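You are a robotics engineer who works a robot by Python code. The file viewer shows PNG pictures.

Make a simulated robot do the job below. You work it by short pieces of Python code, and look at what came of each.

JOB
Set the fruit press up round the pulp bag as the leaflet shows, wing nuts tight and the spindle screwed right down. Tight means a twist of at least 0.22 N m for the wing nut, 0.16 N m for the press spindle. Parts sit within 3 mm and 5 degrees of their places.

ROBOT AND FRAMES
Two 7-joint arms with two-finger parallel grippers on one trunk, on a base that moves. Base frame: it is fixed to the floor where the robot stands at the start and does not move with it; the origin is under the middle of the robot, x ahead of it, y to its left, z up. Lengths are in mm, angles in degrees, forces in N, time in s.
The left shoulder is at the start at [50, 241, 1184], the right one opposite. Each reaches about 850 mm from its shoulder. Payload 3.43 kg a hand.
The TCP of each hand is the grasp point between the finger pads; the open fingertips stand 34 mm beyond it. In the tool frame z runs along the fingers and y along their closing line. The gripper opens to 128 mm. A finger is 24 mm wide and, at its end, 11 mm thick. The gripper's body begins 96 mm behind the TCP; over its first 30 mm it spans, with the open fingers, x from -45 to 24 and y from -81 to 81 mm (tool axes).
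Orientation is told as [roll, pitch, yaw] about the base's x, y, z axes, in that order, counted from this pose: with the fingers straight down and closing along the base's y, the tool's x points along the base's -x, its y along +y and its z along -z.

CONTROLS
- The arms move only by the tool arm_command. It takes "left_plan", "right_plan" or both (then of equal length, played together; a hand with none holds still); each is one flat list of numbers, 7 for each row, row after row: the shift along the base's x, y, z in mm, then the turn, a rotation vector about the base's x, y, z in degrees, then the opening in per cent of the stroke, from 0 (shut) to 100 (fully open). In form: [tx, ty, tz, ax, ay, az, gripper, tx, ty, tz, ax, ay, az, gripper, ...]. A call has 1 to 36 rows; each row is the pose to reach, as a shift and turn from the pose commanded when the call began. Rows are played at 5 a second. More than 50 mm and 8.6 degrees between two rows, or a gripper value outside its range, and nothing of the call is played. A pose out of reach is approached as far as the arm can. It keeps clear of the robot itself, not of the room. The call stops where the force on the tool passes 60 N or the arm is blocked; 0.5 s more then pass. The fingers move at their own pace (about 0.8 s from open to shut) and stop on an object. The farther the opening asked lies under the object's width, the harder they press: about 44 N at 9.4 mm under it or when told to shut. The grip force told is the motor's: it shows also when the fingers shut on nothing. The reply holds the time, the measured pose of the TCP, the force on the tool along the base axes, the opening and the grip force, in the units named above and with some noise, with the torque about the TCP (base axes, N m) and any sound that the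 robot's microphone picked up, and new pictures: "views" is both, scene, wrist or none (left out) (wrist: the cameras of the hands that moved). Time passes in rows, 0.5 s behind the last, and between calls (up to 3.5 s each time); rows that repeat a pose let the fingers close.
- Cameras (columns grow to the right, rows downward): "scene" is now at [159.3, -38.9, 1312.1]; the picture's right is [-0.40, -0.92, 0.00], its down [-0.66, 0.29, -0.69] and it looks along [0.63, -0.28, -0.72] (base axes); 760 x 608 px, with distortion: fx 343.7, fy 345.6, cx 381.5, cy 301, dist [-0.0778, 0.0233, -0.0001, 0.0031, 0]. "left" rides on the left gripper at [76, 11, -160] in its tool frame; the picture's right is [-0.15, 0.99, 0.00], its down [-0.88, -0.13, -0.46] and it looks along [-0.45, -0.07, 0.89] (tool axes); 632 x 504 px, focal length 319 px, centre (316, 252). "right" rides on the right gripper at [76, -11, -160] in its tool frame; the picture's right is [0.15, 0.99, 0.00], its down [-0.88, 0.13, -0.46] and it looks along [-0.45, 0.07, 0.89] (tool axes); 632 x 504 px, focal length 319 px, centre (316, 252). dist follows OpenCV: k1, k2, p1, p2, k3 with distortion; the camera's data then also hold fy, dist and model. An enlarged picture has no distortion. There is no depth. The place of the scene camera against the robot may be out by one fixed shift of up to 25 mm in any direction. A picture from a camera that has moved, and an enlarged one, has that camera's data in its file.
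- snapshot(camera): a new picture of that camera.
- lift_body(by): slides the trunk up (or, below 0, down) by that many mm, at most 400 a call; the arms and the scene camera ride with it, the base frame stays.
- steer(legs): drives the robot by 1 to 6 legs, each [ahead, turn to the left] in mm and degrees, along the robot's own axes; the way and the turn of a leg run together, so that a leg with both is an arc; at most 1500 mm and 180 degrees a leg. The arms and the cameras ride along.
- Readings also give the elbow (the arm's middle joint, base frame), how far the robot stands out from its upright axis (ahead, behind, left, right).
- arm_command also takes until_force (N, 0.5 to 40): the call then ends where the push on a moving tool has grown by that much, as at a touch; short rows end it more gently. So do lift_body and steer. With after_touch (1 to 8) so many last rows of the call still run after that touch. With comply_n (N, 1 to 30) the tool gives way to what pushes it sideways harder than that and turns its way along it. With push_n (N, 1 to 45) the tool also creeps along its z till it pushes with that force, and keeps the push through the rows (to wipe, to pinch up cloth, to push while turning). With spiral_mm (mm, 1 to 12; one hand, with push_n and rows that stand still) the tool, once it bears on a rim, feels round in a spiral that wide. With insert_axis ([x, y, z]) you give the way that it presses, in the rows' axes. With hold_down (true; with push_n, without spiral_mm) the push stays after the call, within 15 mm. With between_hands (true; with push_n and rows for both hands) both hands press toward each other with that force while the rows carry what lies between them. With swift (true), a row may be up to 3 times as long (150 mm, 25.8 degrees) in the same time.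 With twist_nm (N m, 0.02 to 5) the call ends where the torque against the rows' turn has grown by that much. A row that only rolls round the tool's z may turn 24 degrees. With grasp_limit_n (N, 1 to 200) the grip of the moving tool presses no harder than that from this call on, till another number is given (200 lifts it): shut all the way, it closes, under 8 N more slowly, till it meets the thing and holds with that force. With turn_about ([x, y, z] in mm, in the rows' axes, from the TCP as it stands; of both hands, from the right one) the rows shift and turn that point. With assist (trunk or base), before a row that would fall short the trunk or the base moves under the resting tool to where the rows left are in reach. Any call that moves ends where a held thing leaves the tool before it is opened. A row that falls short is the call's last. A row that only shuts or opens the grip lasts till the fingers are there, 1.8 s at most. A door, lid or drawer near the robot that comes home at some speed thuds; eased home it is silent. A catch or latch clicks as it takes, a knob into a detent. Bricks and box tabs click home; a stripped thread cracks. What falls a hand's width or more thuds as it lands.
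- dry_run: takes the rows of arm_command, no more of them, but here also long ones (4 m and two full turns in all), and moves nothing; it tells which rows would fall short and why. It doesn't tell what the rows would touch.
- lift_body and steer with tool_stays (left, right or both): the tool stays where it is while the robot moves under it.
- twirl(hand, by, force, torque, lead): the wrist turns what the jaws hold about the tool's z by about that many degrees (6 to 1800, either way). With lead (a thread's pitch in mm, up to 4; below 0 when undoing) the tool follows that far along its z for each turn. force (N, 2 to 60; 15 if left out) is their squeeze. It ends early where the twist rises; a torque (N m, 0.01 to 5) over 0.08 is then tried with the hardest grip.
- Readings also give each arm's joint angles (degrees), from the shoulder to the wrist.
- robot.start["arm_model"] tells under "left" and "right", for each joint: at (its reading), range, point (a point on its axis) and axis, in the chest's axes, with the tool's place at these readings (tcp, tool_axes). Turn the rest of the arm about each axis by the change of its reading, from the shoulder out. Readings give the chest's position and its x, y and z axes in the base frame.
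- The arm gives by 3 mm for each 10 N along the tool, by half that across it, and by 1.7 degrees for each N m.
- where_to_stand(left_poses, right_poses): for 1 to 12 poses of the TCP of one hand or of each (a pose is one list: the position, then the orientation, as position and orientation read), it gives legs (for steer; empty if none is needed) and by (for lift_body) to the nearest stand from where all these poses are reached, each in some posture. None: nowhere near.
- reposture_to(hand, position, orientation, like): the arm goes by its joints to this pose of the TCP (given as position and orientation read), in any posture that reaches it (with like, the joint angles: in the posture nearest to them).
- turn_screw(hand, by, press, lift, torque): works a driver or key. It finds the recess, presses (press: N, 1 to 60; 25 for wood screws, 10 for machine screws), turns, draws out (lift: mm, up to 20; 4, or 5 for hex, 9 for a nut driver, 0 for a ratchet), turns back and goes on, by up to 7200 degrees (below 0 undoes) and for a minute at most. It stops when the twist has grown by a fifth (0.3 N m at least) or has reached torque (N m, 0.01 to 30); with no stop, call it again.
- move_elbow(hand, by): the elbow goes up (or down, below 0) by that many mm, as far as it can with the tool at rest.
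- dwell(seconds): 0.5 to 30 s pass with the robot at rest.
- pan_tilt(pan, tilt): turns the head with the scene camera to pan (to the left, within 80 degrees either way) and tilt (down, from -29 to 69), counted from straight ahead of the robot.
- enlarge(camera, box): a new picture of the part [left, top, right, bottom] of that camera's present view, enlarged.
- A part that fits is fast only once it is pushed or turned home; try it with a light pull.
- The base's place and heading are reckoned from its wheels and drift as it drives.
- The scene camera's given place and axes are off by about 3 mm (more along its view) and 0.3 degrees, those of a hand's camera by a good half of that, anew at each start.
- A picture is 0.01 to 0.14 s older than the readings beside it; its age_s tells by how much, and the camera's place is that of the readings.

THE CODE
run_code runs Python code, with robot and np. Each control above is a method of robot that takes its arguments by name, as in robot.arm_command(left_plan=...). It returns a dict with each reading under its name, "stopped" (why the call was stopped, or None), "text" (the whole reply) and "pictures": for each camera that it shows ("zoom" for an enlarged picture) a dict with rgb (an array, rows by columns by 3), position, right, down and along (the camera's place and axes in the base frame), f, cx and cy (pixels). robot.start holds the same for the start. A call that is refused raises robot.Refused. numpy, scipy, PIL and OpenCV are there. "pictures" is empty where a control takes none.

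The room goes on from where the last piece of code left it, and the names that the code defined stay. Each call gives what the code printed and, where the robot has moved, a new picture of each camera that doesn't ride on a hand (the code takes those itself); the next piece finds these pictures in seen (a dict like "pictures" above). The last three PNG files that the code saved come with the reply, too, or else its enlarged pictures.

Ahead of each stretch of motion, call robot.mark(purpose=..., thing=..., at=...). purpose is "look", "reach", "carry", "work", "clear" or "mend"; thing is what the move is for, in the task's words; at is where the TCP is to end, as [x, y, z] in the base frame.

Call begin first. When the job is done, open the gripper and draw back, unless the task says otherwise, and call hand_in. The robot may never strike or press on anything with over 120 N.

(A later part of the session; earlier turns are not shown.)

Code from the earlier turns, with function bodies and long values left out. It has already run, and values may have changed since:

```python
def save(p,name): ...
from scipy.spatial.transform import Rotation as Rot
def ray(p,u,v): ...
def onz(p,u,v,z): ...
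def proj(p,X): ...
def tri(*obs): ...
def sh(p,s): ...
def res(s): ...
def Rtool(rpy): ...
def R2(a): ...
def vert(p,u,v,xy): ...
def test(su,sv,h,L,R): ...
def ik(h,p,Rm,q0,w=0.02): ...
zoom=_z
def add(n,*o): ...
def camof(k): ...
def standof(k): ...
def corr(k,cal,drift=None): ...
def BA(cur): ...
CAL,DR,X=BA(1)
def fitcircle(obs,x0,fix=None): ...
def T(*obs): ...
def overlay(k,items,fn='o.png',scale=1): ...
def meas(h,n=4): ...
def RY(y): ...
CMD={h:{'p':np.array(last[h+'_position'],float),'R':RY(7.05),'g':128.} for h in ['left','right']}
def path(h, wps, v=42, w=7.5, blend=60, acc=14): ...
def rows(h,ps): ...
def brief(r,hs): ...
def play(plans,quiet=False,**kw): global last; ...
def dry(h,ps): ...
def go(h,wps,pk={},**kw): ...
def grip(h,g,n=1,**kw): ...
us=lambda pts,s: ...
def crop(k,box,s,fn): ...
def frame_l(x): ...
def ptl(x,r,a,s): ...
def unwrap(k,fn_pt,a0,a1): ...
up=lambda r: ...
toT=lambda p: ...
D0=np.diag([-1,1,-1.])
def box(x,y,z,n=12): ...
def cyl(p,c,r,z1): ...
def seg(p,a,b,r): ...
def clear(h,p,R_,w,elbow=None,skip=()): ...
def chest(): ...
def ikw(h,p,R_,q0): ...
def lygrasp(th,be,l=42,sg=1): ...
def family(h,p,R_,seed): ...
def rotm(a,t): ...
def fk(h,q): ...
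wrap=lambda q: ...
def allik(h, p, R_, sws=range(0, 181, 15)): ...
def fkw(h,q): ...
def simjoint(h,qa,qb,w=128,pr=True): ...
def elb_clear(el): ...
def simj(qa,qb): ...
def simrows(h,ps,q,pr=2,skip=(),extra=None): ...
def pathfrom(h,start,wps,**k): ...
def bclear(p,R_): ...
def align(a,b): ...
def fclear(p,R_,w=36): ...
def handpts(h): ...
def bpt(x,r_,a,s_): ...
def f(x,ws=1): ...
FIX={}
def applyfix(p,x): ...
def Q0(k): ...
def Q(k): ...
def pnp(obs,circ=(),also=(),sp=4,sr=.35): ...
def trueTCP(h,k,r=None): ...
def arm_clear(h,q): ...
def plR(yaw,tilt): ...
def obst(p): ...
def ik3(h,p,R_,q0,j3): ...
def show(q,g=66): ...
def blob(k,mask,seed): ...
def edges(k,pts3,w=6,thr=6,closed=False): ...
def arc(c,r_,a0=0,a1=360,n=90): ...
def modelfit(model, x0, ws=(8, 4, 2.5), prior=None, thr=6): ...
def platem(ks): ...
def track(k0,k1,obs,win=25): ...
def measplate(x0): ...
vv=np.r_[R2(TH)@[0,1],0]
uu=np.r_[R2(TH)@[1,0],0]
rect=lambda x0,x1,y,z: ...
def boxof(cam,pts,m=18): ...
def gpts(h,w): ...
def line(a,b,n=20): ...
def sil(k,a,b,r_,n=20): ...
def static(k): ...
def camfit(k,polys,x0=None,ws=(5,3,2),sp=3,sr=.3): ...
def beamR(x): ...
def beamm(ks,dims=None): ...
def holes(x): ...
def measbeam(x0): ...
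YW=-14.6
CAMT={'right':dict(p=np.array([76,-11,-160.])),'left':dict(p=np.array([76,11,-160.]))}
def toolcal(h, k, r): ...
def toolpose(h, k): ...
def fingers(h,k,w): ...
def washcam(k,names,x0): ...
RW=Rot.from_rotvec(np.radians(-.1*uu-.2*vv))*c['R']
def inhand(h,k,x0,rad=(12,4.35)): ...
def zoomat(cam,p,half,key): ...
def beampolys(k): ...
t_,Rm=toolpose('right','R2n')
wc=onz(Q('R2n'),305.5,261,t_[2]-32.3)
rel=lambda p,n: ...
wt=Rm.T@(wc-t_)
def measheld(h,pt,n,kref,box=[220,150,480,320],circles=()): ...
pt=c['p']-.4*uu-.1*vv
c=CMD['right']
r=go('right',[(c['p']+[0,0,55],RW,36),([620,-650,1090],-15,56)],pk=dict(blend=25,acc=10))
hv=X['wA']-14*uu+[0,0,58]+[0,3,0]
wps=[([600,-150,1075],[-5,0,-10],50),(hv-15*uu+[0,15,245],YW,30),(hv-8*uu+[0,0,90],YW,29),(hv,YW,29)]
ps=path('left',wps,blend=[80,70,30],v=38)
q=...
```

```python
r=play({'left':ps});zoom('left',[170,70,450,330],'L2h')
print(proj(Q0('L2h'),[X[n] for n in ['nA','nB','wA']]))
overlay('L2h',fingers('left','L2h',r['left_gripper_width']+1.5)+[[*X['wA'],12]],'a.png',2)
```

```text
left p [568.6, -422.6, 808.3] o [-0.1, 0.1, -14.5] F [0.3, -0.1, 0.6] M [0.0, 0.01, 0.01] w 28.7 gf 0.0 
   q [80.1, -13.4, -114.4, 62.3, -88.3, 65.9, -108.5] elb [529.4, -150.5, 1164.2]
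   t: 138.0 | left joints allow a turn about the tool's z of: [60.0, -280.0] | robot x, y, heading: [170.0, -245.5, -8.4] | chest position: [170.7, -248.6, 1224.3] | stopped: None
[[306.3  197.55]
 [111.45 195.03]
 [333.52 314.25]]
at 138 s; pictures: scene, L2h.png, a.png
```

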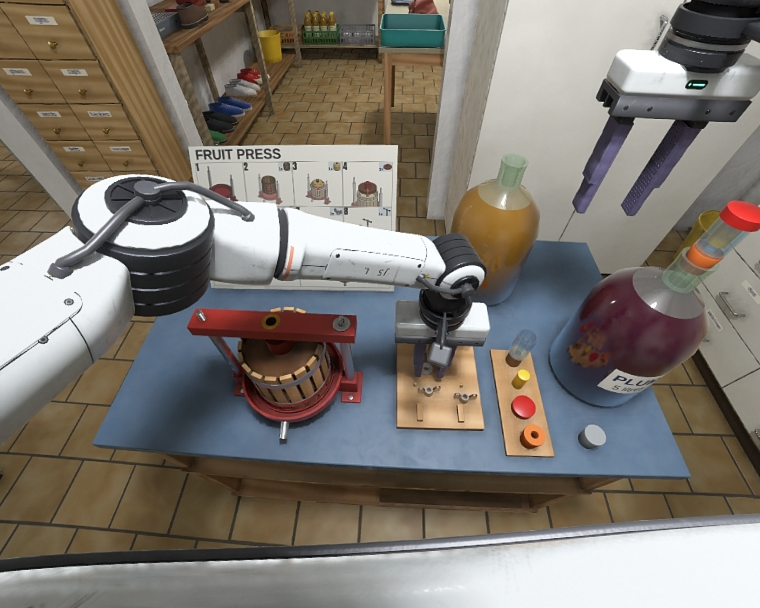

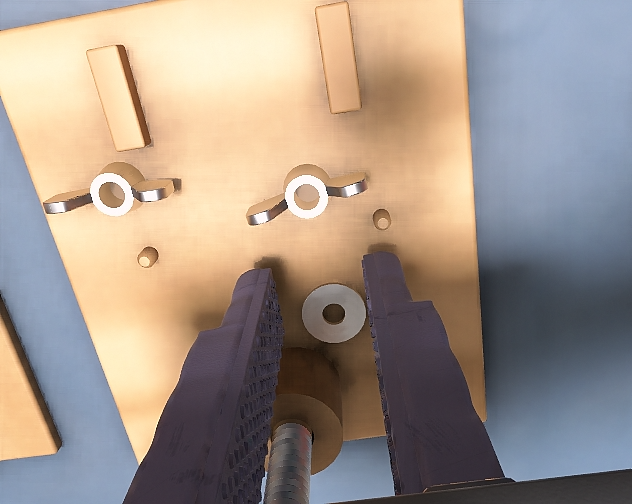

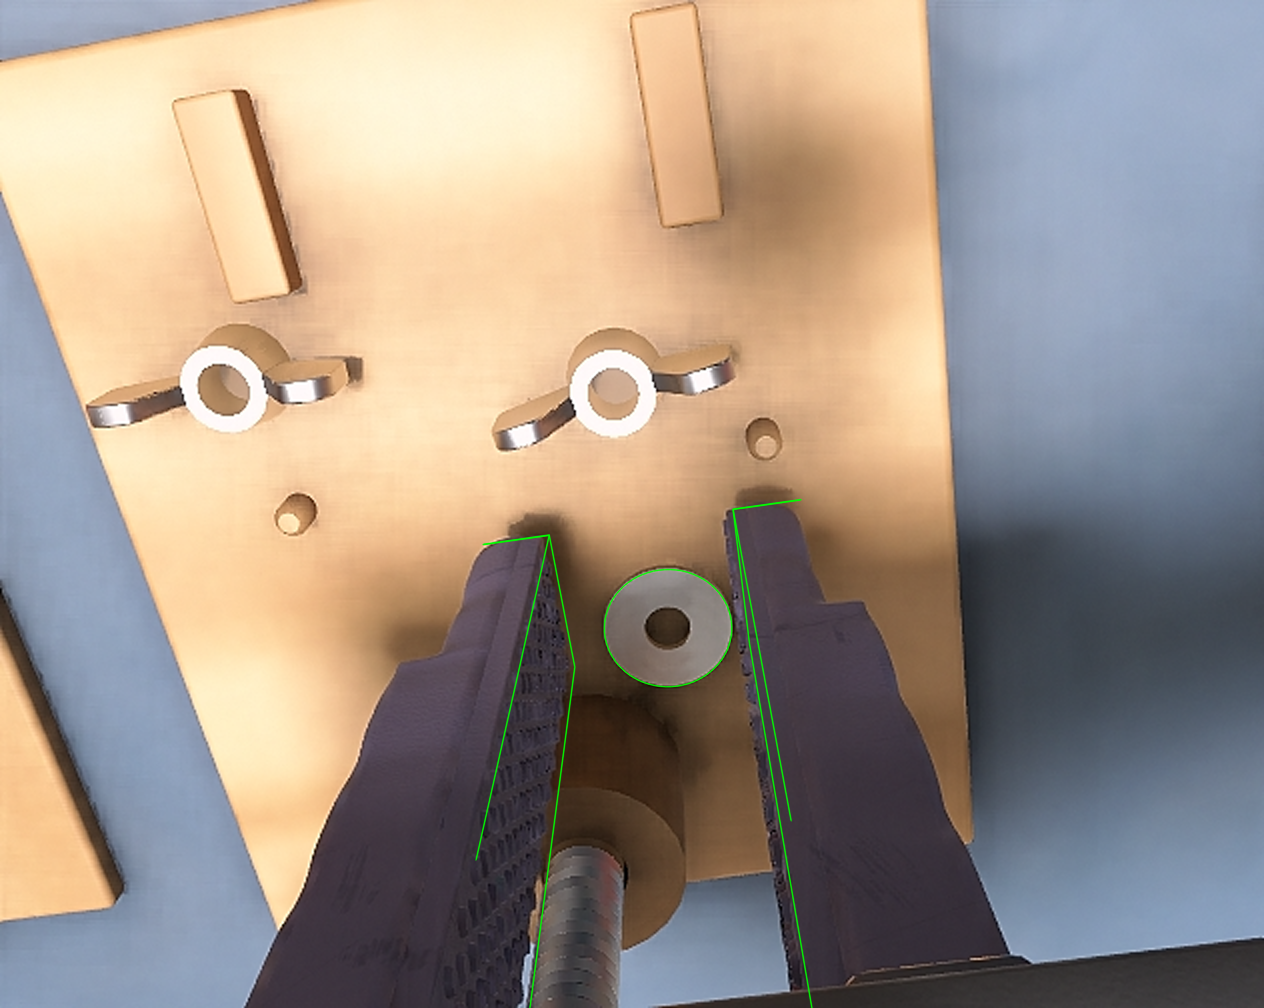

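```python
CAMT['left']['p']=np.array([76,11.7,-160.])
pnp([('L2h',n,u,v) for n,u,v in [('nA',306.5,196.5),('nB',112,194),('wA',333.5,313.5)]],sp=3,sr=.15)
t_,Rm=toolpose('left','L2h');e=-rel(t_+34*Rm[:,2],'wA');print(t_,e,Rot.from_matrix(Rm@D0).as_euler('xyz',degrees=True))
for n,a1,a2 in [('nA',(('L2h',367,186),('R2h',524,218)),(('L2h',249,220),('R2h',403,220))),('nB',(('L2h',166,193),('R2h',339,169)),(('L2h',45,208),('R2h',216,149)))]:
    p1,p2=T(*a1),T(*a2);d=p1[0]-p2[0];print(n,p1,p2,np.linalg.norm(d),np.degrees(np.arctan2(d[1],d[0]))-90)
print('blocks',rel(T(('L2h',144,146),('R2h',327,117))[0],'nB'),rel(T(('L2h',360,109),('R2h',537,146))[0],'nA'),'pegs',rel(T(('L2h',146,261),('R2h',281,227))[0],'nB'),rel(T(('L2h',382,223),('R2h',513,256))[0],'nA'))
c=CMD['left'];RWl=c['R'];pt=c['p']+(e[0]-2.5)*uu+e[1]*vv+[0,0,e[2]-1.7+6]
r=go('left',[(pt,RWl,29)],pk=dict(v=8))
zoom('left',[230,150,420,310],'L2i');camfit('L2i',[arc(X['wA'],12,n=40),arc(X['wA'],4.35,n=30),arc(X['nA'],7,n=30),arc(X['nA'],4.3,n=30)],FIX['L2h'],ws=(14,7,4,2.5),sp=4,sr=.05)
t_,Rm=toolpose('left','L2i');e=-rel(t_+34*Rm[:,2],'wA');print(t_,e)
overlay('L2i',fingers('left','L2i',r['left_gripper_width']+1.5)+[[*X['wA'],12],[*X['nA'],7]],'a.png',1.5)
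```

```text
pnp [ 0.18 -0.13  0.39 -0.    0.    0.01] res [-0.   0.1 -0.1  0.1  0.1 -0.2]
[ 566.   -427.94  808.77] [ 16.48   1.33 -22.07] [ -0.23   0.06 -14.93]
nA (array([ 539. , -401.5,  769.9]), [0.3, 0.3]) (array([ 534.8, -440.9,  768.7]), [0.2, 0.2]) 39.641392508336516 -6.084693865268818
nB (array([ 515.9, -460.4,  771.2]), [0.2, 0.2]) (array([ 505. , -497.7,  772.3]), [0.0, 0.0]) 38.87557073536028 -16.28969301219982
blocks [-13.1   13.87  -2.39] [-23.92  20.77  -3.74] pegs [25.16  3.   -4.79] [13.78 23.72 -4.94]
left p [583.3, -425.1, 792.6] o [-0.1, 0.1, -14.5] F [-0.5, 0.8, 0.7] M [0.0, 0.01, 0.0] w 28.7 gf 0.1 
   q [77.4, -15.0, -114.7, 55.7, -88.1, 65.4, -113.0] elb [522.9, -156.9, 1153.6]
   t: 139.1 | left joints allow a turn about the tool's z of: [50.0, -280.0] | robot x, y, heading: [170.0, -245.6, -8.4] | chest position: [170.6, -248.6, 1224.2] | stopped: None
cam L2i [ 2.33  0.05 -0.55  0.    0.    0.02] 93 100
[ 580.23 -430.66  792.3 ] [ 2.01  0.35 -5.6 ]
at 139 s; pictures: scene, L2i.png, a.png
```

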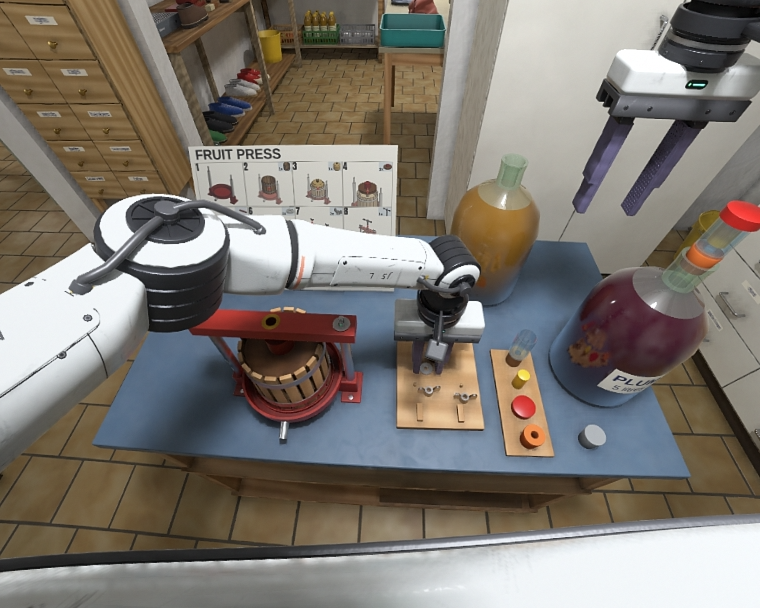

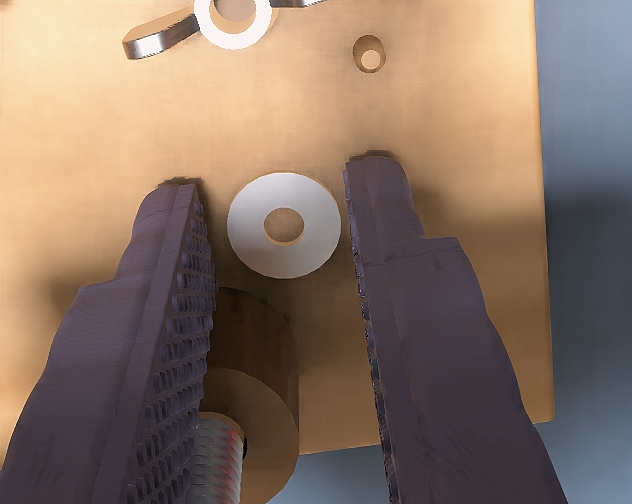

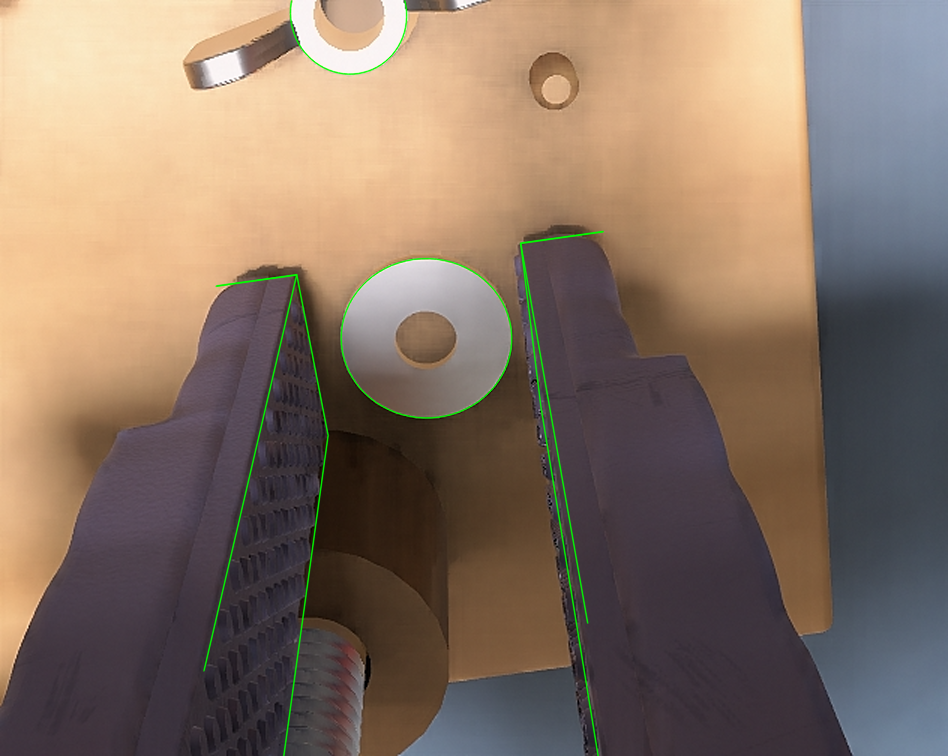

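```python
c=CMD['left'];pt=c['p']+.3*vv
r=go('left',[(pt+[0,0,-1.5],RWl,29),(pt+[0,0,-13],RWl,29)],pk=dict(v=1.3,blend=0),until_force=2.5);CMD['left']['R']=RWl
zoom('left',[230,150,420,310],'L2j');camfit('L2j',[arc(X['wA'],12,n=40),arc(X['wA'],4.35,n=30),arc(X['nA'],7,n=30),arc(X['nA'],4.3,n=30)],FIX['L2i'],ws=(14,7,4,2.5),sp=4,sr=.05)
t_,Rm=toolpose('left','L2j');e=-rel(t_+34*Rm[:,2],'wA');print(t_,e)
if r['stopped'] and e[2]>-0.5:
    c=CMD['left'];r=play({'left':[(c['p']-[0,0,.5],RWl,29)]},grasp_limit_n=12,quiet=True)
    r=grip('left',0,2)
    if r['left_gripper_width']>18:
        robot.mark(purpose='carry',thing='washer',at=[632,-96,984])
        c=CMD['left'];r=go('left',[(c['p']+[0,0,6],RWl,0),(c['p']-5*uu+[0,0,25],RWl,0)],pk=dict(v=8,acc=4,blend=3))
zoom('left',[230,150,420,310],'L2k');zoom('scene',[395,340,485,410],'b')
```

```text
left p [582.1, -424.8, 786.8] o [-0.1, 0.0, -14.5] F [-0.2, 0.0, -0.5] M [-0.04, -0.01, 0.01] w 28.7 gf 0.0 
   q [76.7, -15.1, -115.2, 55.3, -88.5, 64.8, -112.9] elb [521.3, -157.0, 1147.6]
   t: 141.2 | left joints allow a turn about the tool's z of: [50.0, -280.0] | robot x, y, heading: [170.0, -245.6, -8.4] | chest position: [170.5, -248.6, 1224.2] | stopped in row 8 (left hand): the force on the tool changed by as much as was asked; the commanded pose now lies on the row's line, as far along as the tool got | stopped: stopped in row 8 (left hand): the force on the tool changed by as much as was asked; the commanded pose now lies on the row's line, as far along as the tool got
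cam L2j [ 1.32 -0.39 -0.17  0.    0.01  0.03] 107 115
[ 578.43 -429.91  785.67] [3.88 0.05 1.03]
left p [582.1, -425.3, 786.8] o [-0.1, 0.0, -14.4] F [0.5, 0.7, 0.2] M [0.04, 0.02, -0.03] w 23.1 gf 11.8 
   q [76.7, -15.2, -115.2, 55.2, -88.5, 64.8, -112.9] elb [521.3, -157.0, 1147.6]
   t: 142.7 | left joints allow a turn about the tool's z of: [50.0, -280.0] | robot x, y, heading: [170.0, -245.6, -8.4] | chest position: [170.6, -248.7, 1224.2] | stopped: None
left p [577.0, -422.0, 810.6] o [-0.3, -0.1, -14.4] F [1.2, 0.3, 0.3] M [-0.04, 0.0, 0.0] w 23.1 gf 11.5 
   q [80.2, -13.3, -113.9, 61.2, -88.1, 66.2, -109.8] elb [532.6, -147.9, 1165.0]
   t: 144.0 | left joints allow a turn about the tool's z of: [60.0, -280.0] | robot x, y, heading: [170.0, -245.6, -8.4] | chest position: [170.6, -248.6, 1224.2] | stopped: None
at 144 s; pictures: scene, L2j.png, L2k.png, b.png
```

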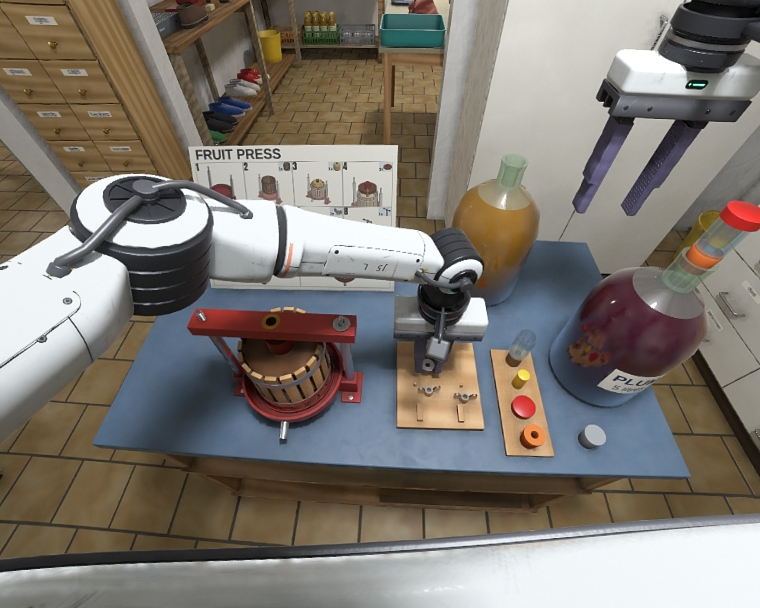

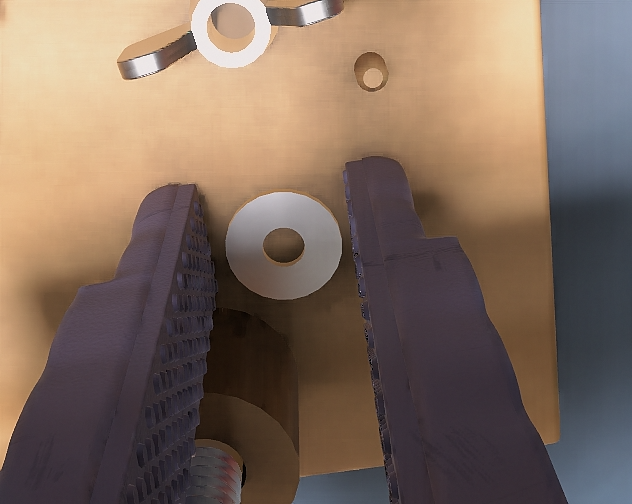

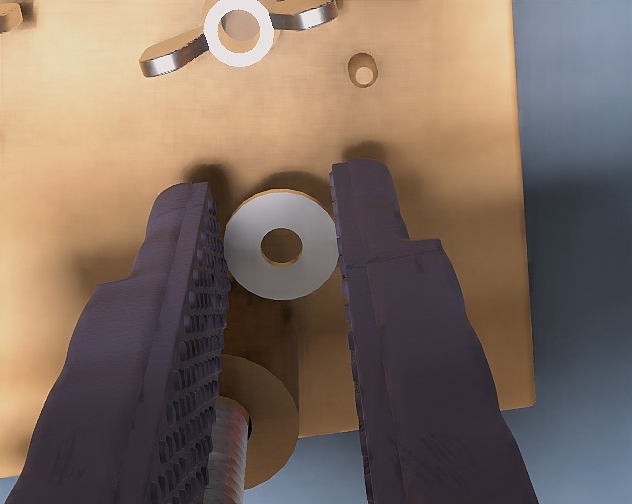

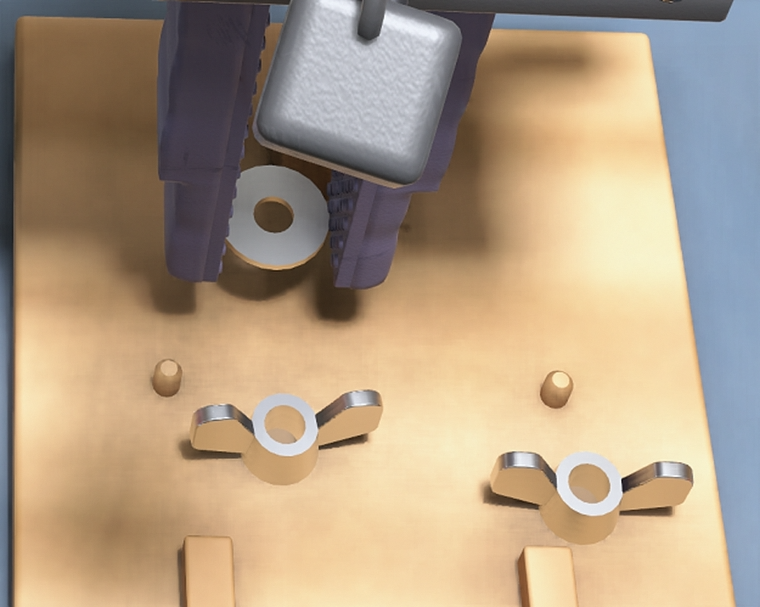

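```python
t_,Rm=toolpose('left','L2k');wtl=Rm.T@(onz(Q('L2k'),281.5,246.5,t_[2]-32.9)-t_);print(wtl)
c=CMD['left'];tgtW=X['rodL']+wtl[0]*uu+[0,0,34+7]+[1.5,5,.5]
r=go('left',[(c['p']-14*uu+[0,0,215],RWl,0),(tgtW+[-10,-20,26],RWl,0),(tgtW,RWl,0)],pk=dict(v=32,acc=7,blend=[50,20]))
boxL=[150,150,410,320];zoom('left',boxL,'L2q');zoomat('left',X['rodL'],42,'L2r');zoomat('scene',X['rodL'],45,'S2r')
print(proj(Q0('L2q'),[X[n] for n in ['bush','cFL','screwL']]))
```

```text
[-3.73 -0.35 32.91]
left p [630.2, -89.0, 1005.4] o [0.1, 0.2, -14.4] F [-0.4, -0.4, 0.1] M [-0.02, 0.01, 0.01] w 23.1 gf 11.9 
   q [103.6, 50.7, -103.8, 109.9, -82.8, 84.3, -127.9] elb [492.3, 174.3, 1269.4]
   t: 148.9 | left joints allow a turn about the tool's z of: [40.0, -300.0] | robot x, y, heading: [170.0, -245.6, -8.4] | chest position: [170.6, -248.7, 1224.2] | stopped: None
[[ 71.24 245.89]
 [450.29 139.99]
 [396.14  26.82]]
at 149 s; pictures: scene, L2q.png, L2r.png, S2r.png
```

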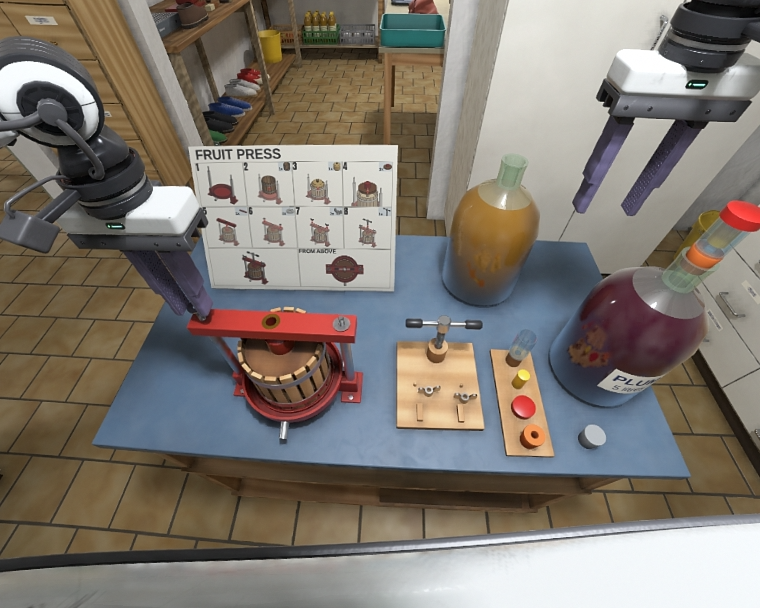

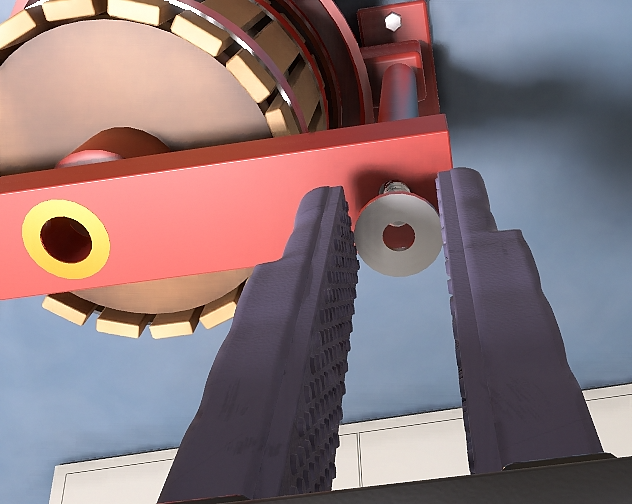

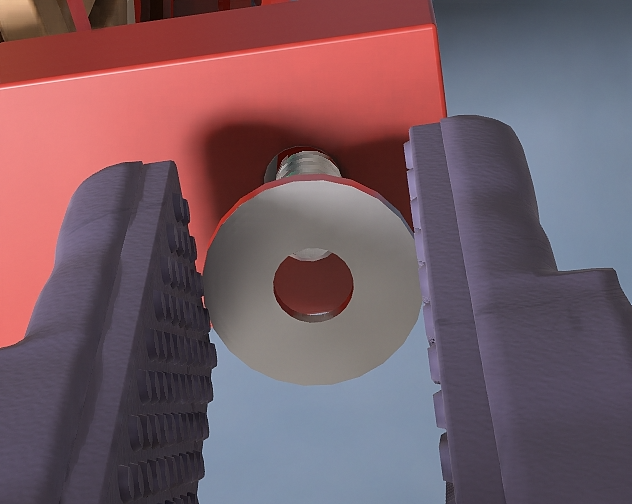

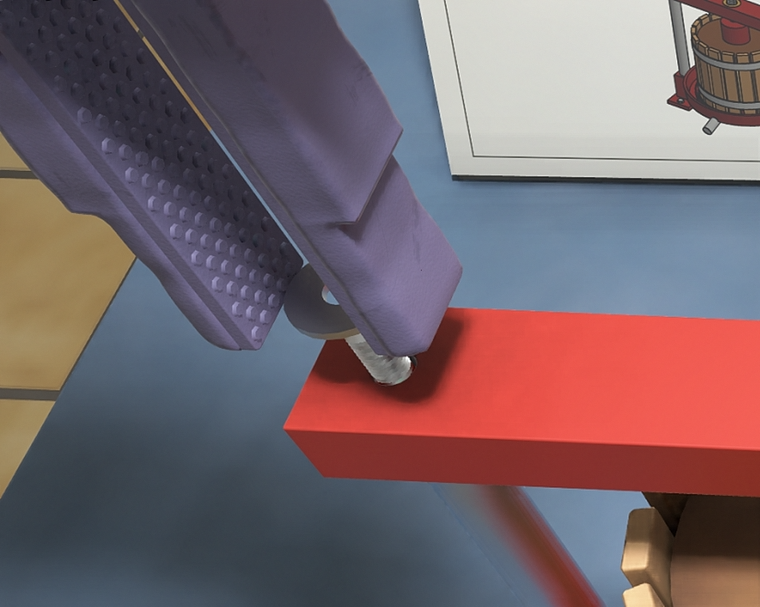

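```python
pnp([('L2q','screwL',393.5,23),('L2q','bush',65.5,239),('L2q','cFL',447,130),('L2r','rodL',309,235)],sp=4,sr=.3)
camfit('L2q',beampolys('L2q'),ws=(4,2),sp=2,sr=.1);FIX['L2r']=FIX['L2q']
camfit('S2r',beampolys('S2r'),FIX['S2m'],ws=(8,4,2.5),sp=1,sr=.05)
t_,Rm=toolpose('left','L2r');wc=onz(Q('L2r'),313.5,285,t_[2]-32.9);print(rel(wc,'rodL'),Rot.from_matrix(Rm@D0).as_euler('xyz',degrees=True))
xw,a_,b_=modelfit(lambda x:[('L2r',arc(x,12,n=60)),('L2r',arc(x,4.35,n=40)),('S2r',arc(x,12,70,200,30)),('S2r',arc(x,4.35,60,200,20))],wc,ws=(5,3));print(rel(xw,'rodL'),a_,b_)
wc=(wc+xw)/2;wtl=Rm.T@(wc-t_);e=rel(wc,'rodL');print(wtl)
overlay('S2r',[[*wc,12],[*wc,4.35]],'b.png',1.3)
c=CMD['left'];r=go('left',[(c['p']-e[0]*uu-e[1]*vv+[0,0,3.7-e[2]],RWl,0)],pk=dict(v=2.2))
e=measheld('left',wtl,'rodL','L2q',box=boxL,circles=(12,4.35))
```

```text
pnp [ 3.34 -0.73 -0.37  0.16  0.12 -0.06] res [ 0.1 -0.4  0.   0.1  0.3  1.  -0.3 -0.6]
cam L2q [ 3.33 -0.86 -0.72  0.17  0.06 -0.17] 241 280
cam S2r [ 5.32 -3.99 -0.64 -0.11  0.04 -0.14] 157 159
[2.65 0.04 9.05] [  0.14   0.3  -14.87]
[2.54 0.   9.35] 126 135
[-3.84 -0.38 32.73]
left p [628.8, -89.9, 999.1] o [0.2, 0.2, -14.4] F [0.5, -0.5, 0.9] M [-0.02, -0.05, 0.03] w 23.1 gf 11.8 
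   q [104.5, 50.6, -105.9, 110.6, -82.9, 82.7, -127.5] elb [492.6, 177.2, 1271.4]
   t: 149.8 | left joints allow a turn about the tool's z of: [40.0, -300.0] | robot x, y, heading: [170.0, -245.6, -8.4] | chest position: [170.6, -248.6, 1223.5] | stopped: None
cam L2o [ 4.65 -0.72  1.29  0.16  0.04 -0.16] 255 275
rel [ 0.32 -0.25  4.08] rpy [  0.15   0.24 -15.04]
at 150 s; pictures: scene, L2o.png, L2p.png, a.png
```

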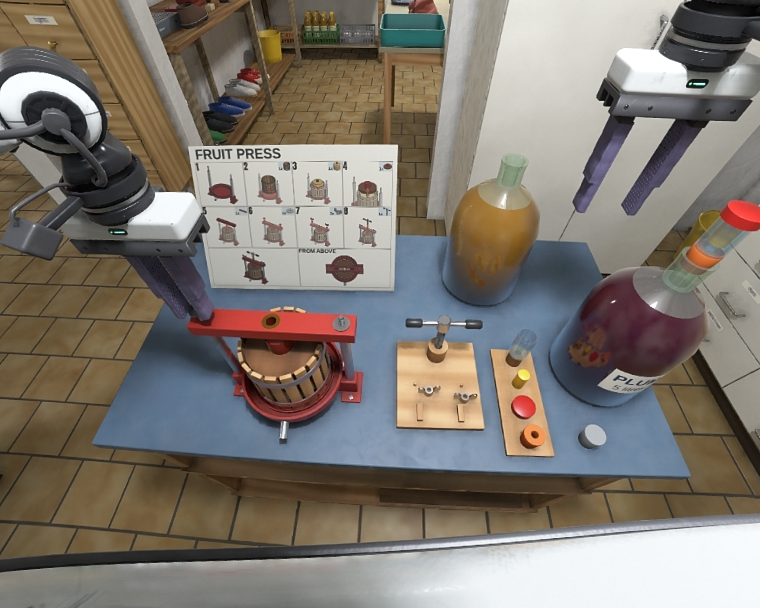

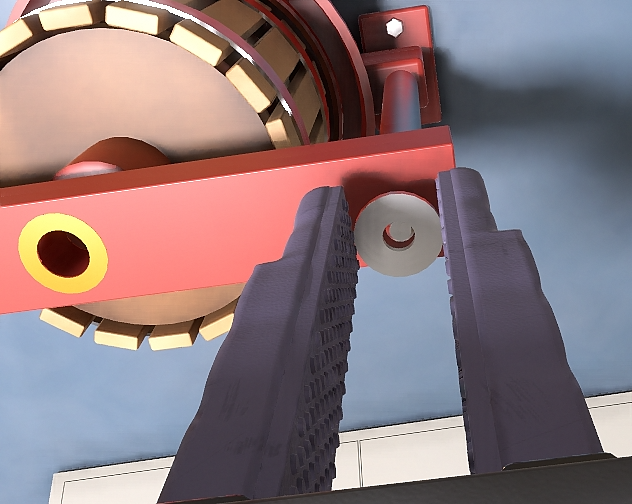

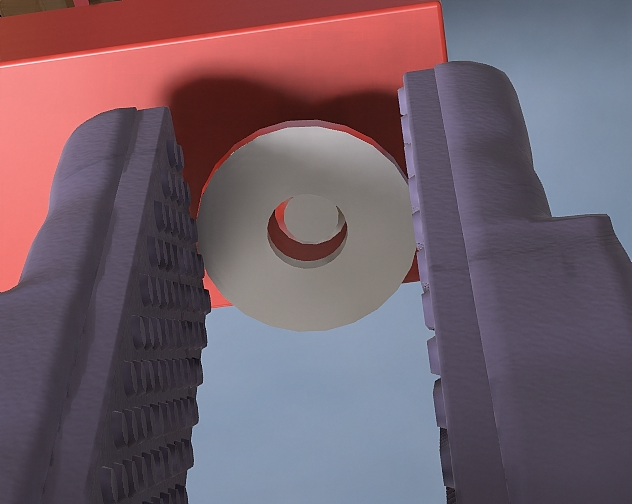

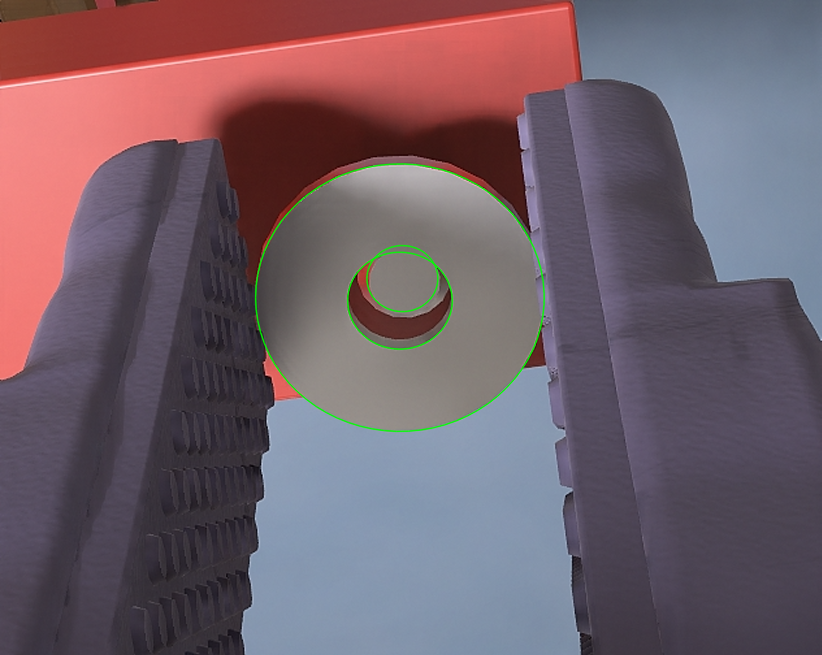

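```python
c=CMD['left'];pt=c['p']+.3*vv
r=go('left',[(pt+[0,0,-1],RWl,0),(pt+[0,0,-17.3],RWl,0)],pk=dict(v=1.4,blend=0),until_force=3)
e=measheld('left',wtl,'rodL','L2q',box=boxL,circles=(12,4.35))
```

```text
left p [629.2, -89.2, 982.3] o [0.2, 0.2, -14.4] F [-0.5, 1.4, 0.8] M [0.0, 0.01, 0.04] w 23.1 gf 11.8 
   q [102.5, 50.5, -106.6, 110.5, -84.8, 81.0, -127.3] elb [496.5, 178.7, 1265.8]
   t: 152.7 | left joints allow a turn about the tool's z of: [40.0, -300.0] | robot x, y, heading: [170.0, -245.6, -8.4] | chest position: [170.6, -248.7, 1223.6] | stopped: None
cam L2o [ 3.14 -1.16  1.03  0.17  0.04 -0.18] 245 261
rel [  0.33   0.08 -12.89] rpy [  0.22   0.18 -14.95]
at 153 s; pictures: scene, L2o.png, L2p.png, a.png
```

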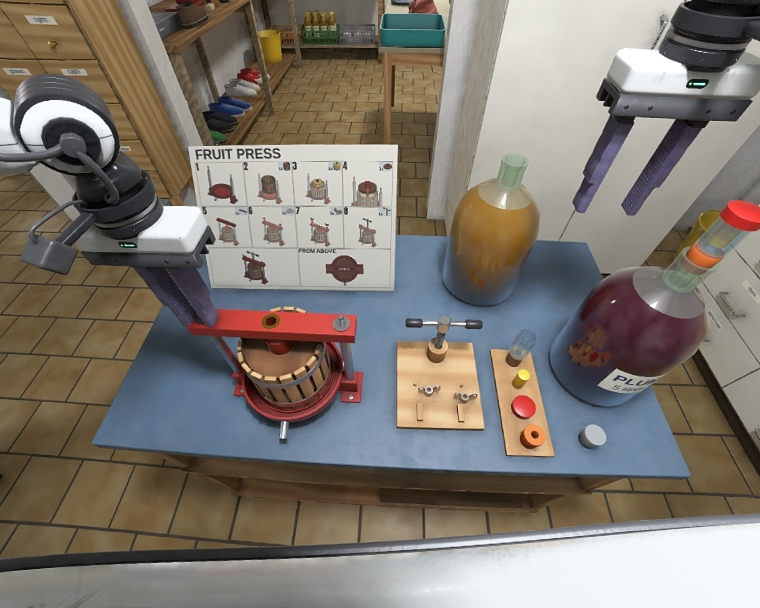

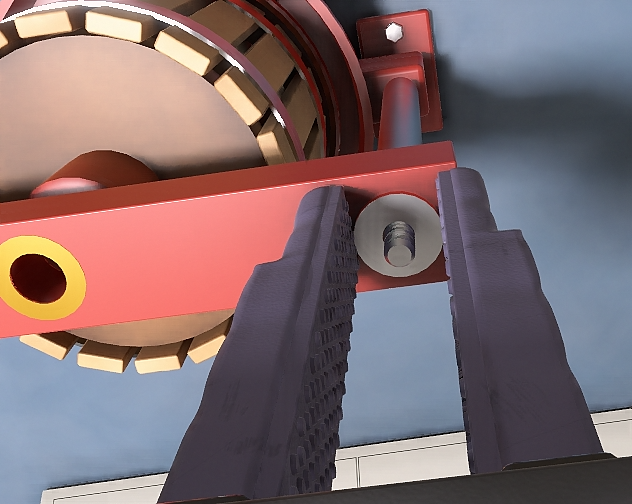

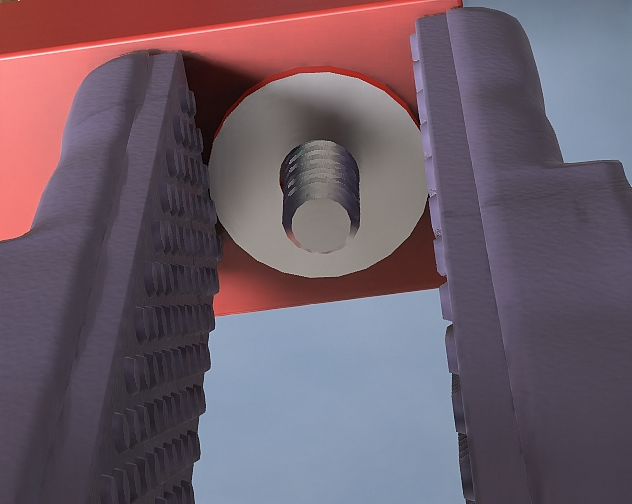

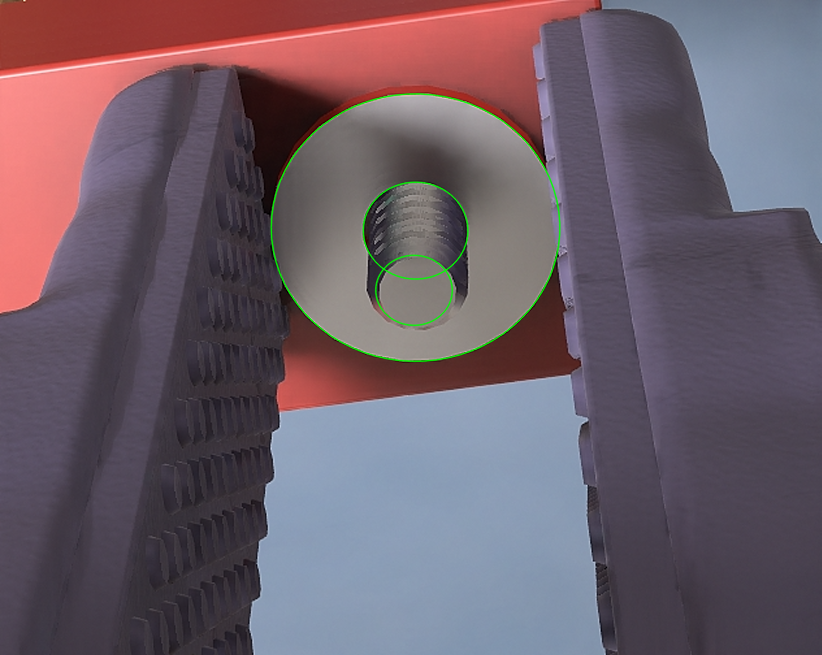

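```python
robot.mark(purpose='clear',thing='washer',at=[629,-92,1040])
r=grip('left',34,1,quiet=True);c=CMD['left']
biasL=c['p']-toolpose('left','L2o')[0];print('bias at left rod',biasL)
robot.mark(purpose='reach',thing='wing nut',at=[536,-421,793])
YA=-6.1+.4;hv=X['nA']+[0,0,58]+[2,5,1]
r=go('left',[(c['p']+[0,0,55],RWl,40),(hv+[0,10,218],YA,52),(hv,YA,52)],pk=dict(v=38,acc=10,blend=[25,60]))
zoom('left',[170,110,450,330],'L2s');print(proj(Q0('L2s'),[X[n] for n in ['nA','nB']]))
```

```text
bias at left rod [-1.33  5.69 -1.16]
left p [540.7, -415.7, 821.3] o [0.0, 0.2, -5.8] F [-0.6, 0.3, 1.0] M [0.0, -0.02, -0.01] w 52.3 gf 0.1 
   q [83.5, -11.8, -115.4, 71.9, -88.5, 65.2, -92.5] elb [535.6, -142.3, 1181.8]
   t: 157.7 | left joints allow a turn about the tool's z of: [80.0, -260.0] | robot x, y, heading: [170.0, -245.6, -8.4] | chest position: [170.3, -249.1, 1224.6] | stopped: None
[[323.63 232.22]
 [121.25 200.62]]
at 158 s; pictures: scene, L2s.png
```

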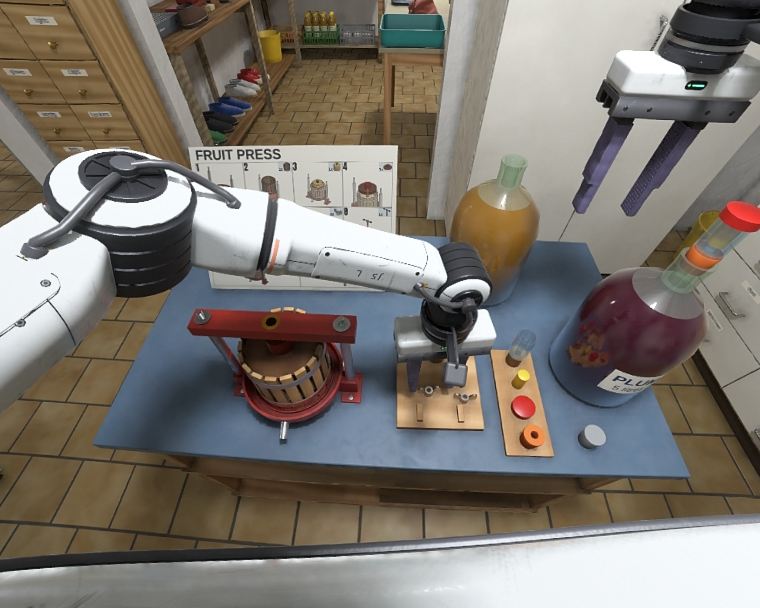

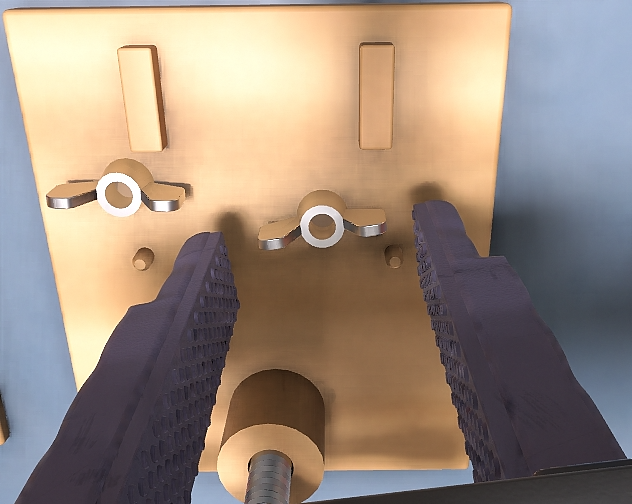

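```python
import inspect
pnp([('L2s','nA',322,227),('L2s','nB',119,195)],sp=3,sr=.15)
t,Rm=toolpose('left','L2s');print(t,Rot.from_matrix(Rm@D0).as_euler('xyz',degrees=True), t-X['nA'])
zoomat('left',X['nA'],50,'L2t');FIX['L2t']=FIX['L2s']
def nutpolys(c,yaw,top=8.5):
    a=np.radians(yaw);d=np.array([-np.sin(a),np.cos(a),0])
    return [[*c,7],[*c,4.3],[c[0],c[1],c[2]-12.5,8.5],[c+20.5*d+[0,0,top],c-20.5*d+[0,0,top]]]
overlay('L2t',nutpolys(X['nA'],-6.1)+fingers('left','L2t',52),'a.png',1.3)
overlay('L2s',nutpolys(X['nA'],-6.1)+nutpolys(X['nB'],-16.3)+fingers('left','L2s',52),'b.png',1.3)
```

```text
pnp [ 1.7   0.07  0.17 -0.   -0.02  0.01] res [-0.  -0.1  0.   0.1]
[ 537.01 -420.46  821.88] [-0.06  0.16 -6.26] [ 0.9   0.74 58.34]
at 158 s; pictures: L2t.png, a.png, b.png
```

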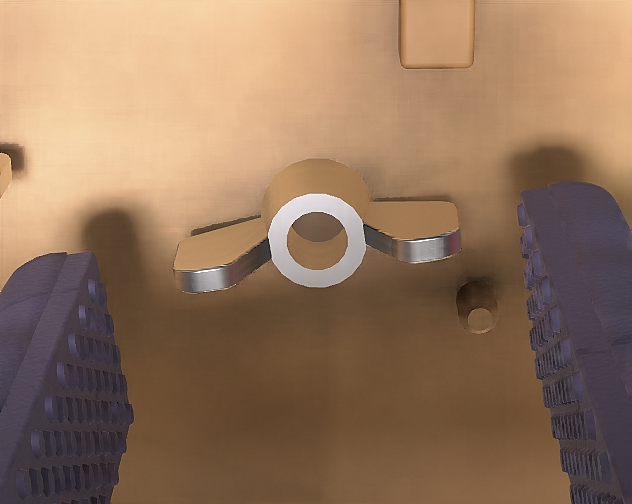

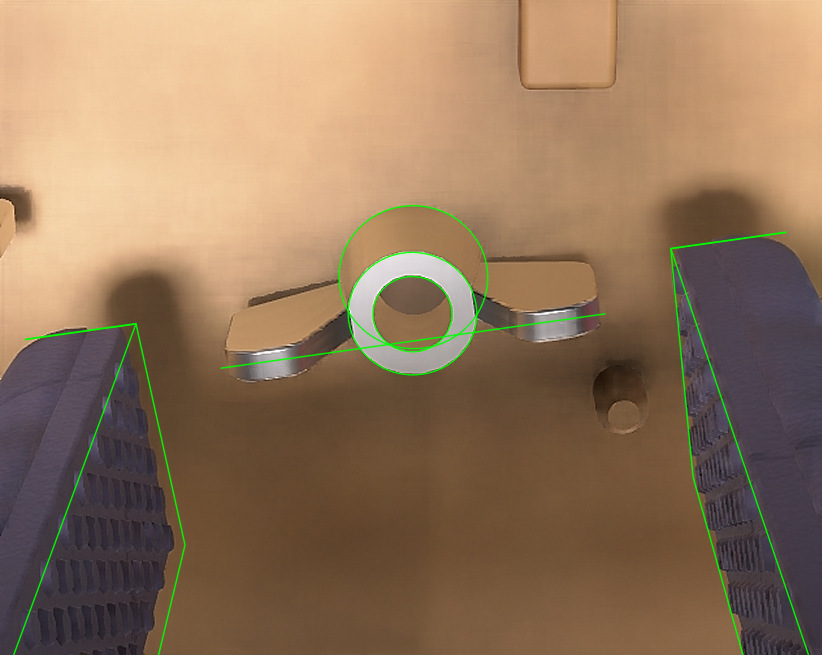

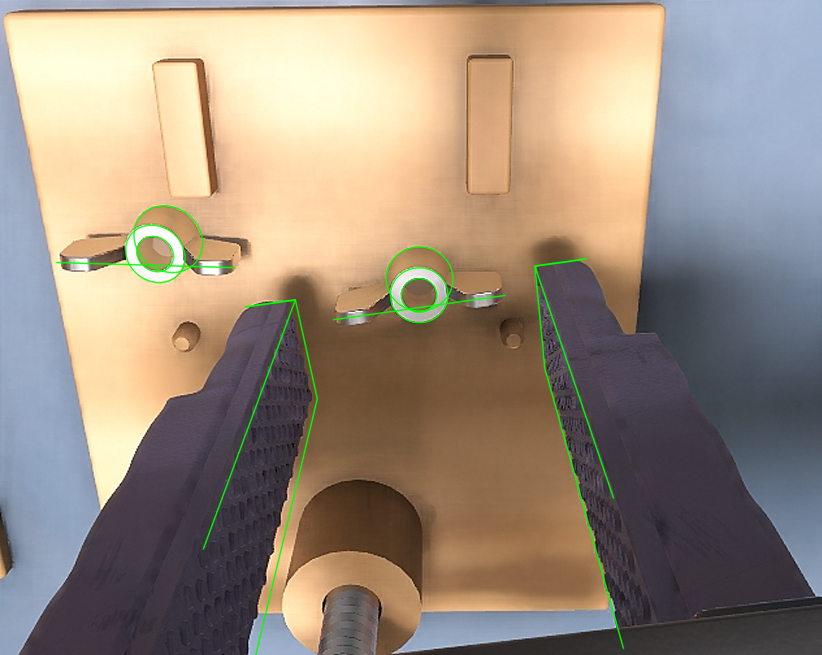

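```python
c=CMD['left']['p'];tgt=c+np.array([-0.9,-0.74,-28.4])
robot.mark(purpose='reach',thing='wing nut',at=[float(x) for x in tgt])
go('left',[(tgt,-5.6,50)],pk=dict(v=14,acc=6))
grip('left',0,1,grasp_limit_n=14)
zoom('left',[250,200,430,344],'L2u')
```

```text
left p [537.0, -417.9, 793.2] o [0.0, 0.2, -5.8] F [-0.1, -0.7, 0.1] M [-0.01, 0.03, -0.01] w 49.3 gf 0.1 
   q [79.9, -13.4, -117.3, 68.2, -90.0, 63.3, -93.2] elb [528.7, -149.4, 1164.7]
   t: 158.9 | left joints allow a turn about the tool's z of: [80.0, -260.0] | robot x, y, heading: [170.0, -245.6, -8.4] | chest position: [170.3, -249.0, 1224.6] | stopped: None
left p [537.2, -417.9, 793.3] o [0.0, 0.2, -5.8] F [-0.3, 0.6, 0.1] M [0.01, 0.0, -0.01] w 39.1 gf 13.2 
   q [79.9, -13.4, -117.3, 68.2, -90.0, 63.3, -93.2] elb [528.7, -149.4, 1164.7]
   t: 160.2 | left joints allow a turn about the tool's z of: [80.0, -260.0] | robot x, y, heading: [170.0, -245.6, -8.4] | chest position: [170.3, -249.1, 1224.6] | stopped: None
at 160 s; pictures: scene, L2u.png
```

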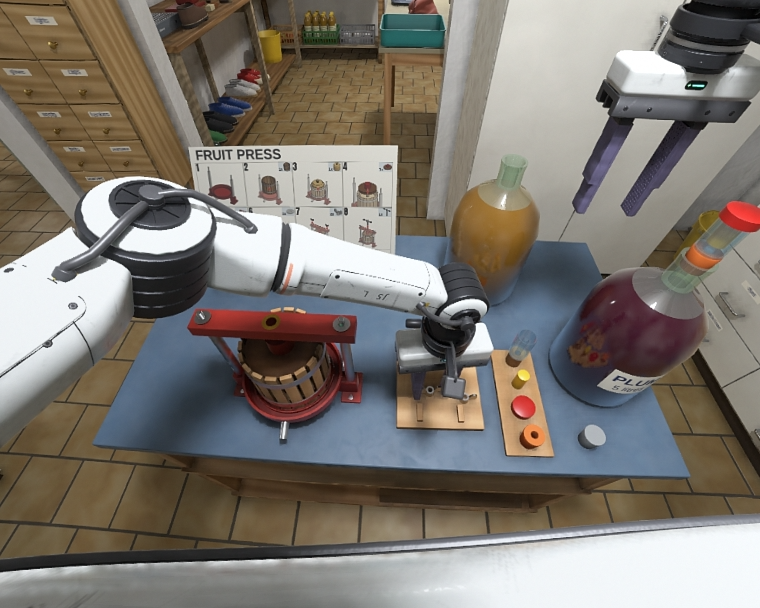

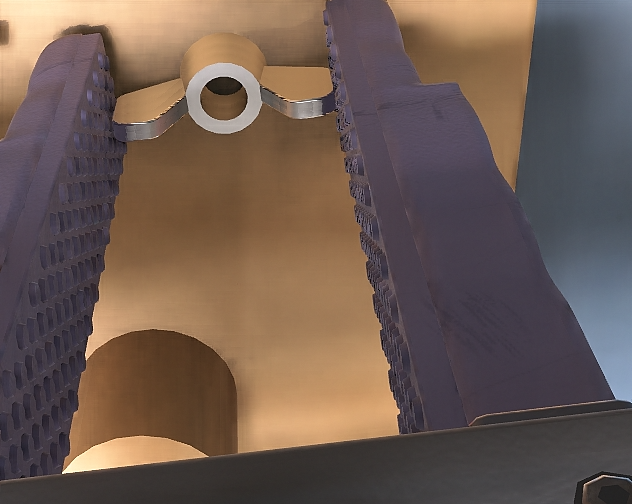

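```python
FIX['L2u']=FIX['L2s']
t,Rm=toolpose('left','L2u');pn=onz(Q('L2u'),224,98,763.5);nutL=Rm.T@(pn-t);print(t,pn,nutL)
overlay('L2u',nutpolys(pn,-6.1)+fingers('left','L2u',40),'a.png',1.3)
c=CMD['left']['p']
for Y in (165,255):
    end=X['rodL']+biasL+[0,0,42.5+8]
    ps=path('left',[(c+[0,0,40],-5.6,0),([545,-405,1060],-5.6+(Y+5.6)*.4,0),([end[0],end[1],1060],Y-3,0),(end,Y,0)],blend=[20,70,30],w=8.3)
    print(len(ps)); print(dry('left',ps[-36:]))
```

```text
[ 533.75 -422.72  794.38] [ 536.29 -423.43  763.5 ] [-2.68 -0.41 30.87]
25
every row is in reach
36
left hand would fall short: row 25, 26, 27, 28, 29, 30, 31, 32, 33, 34, 35, 36 (row 25: joint 7 at its end (1 is at the shoulder); short by 5.0 mm and 98.0 degrees; another posture of the arm reaches the last pose; with assist the robot looks for a place from which the rows are in reach)
at 160 s; pictures: scene, a.png
```

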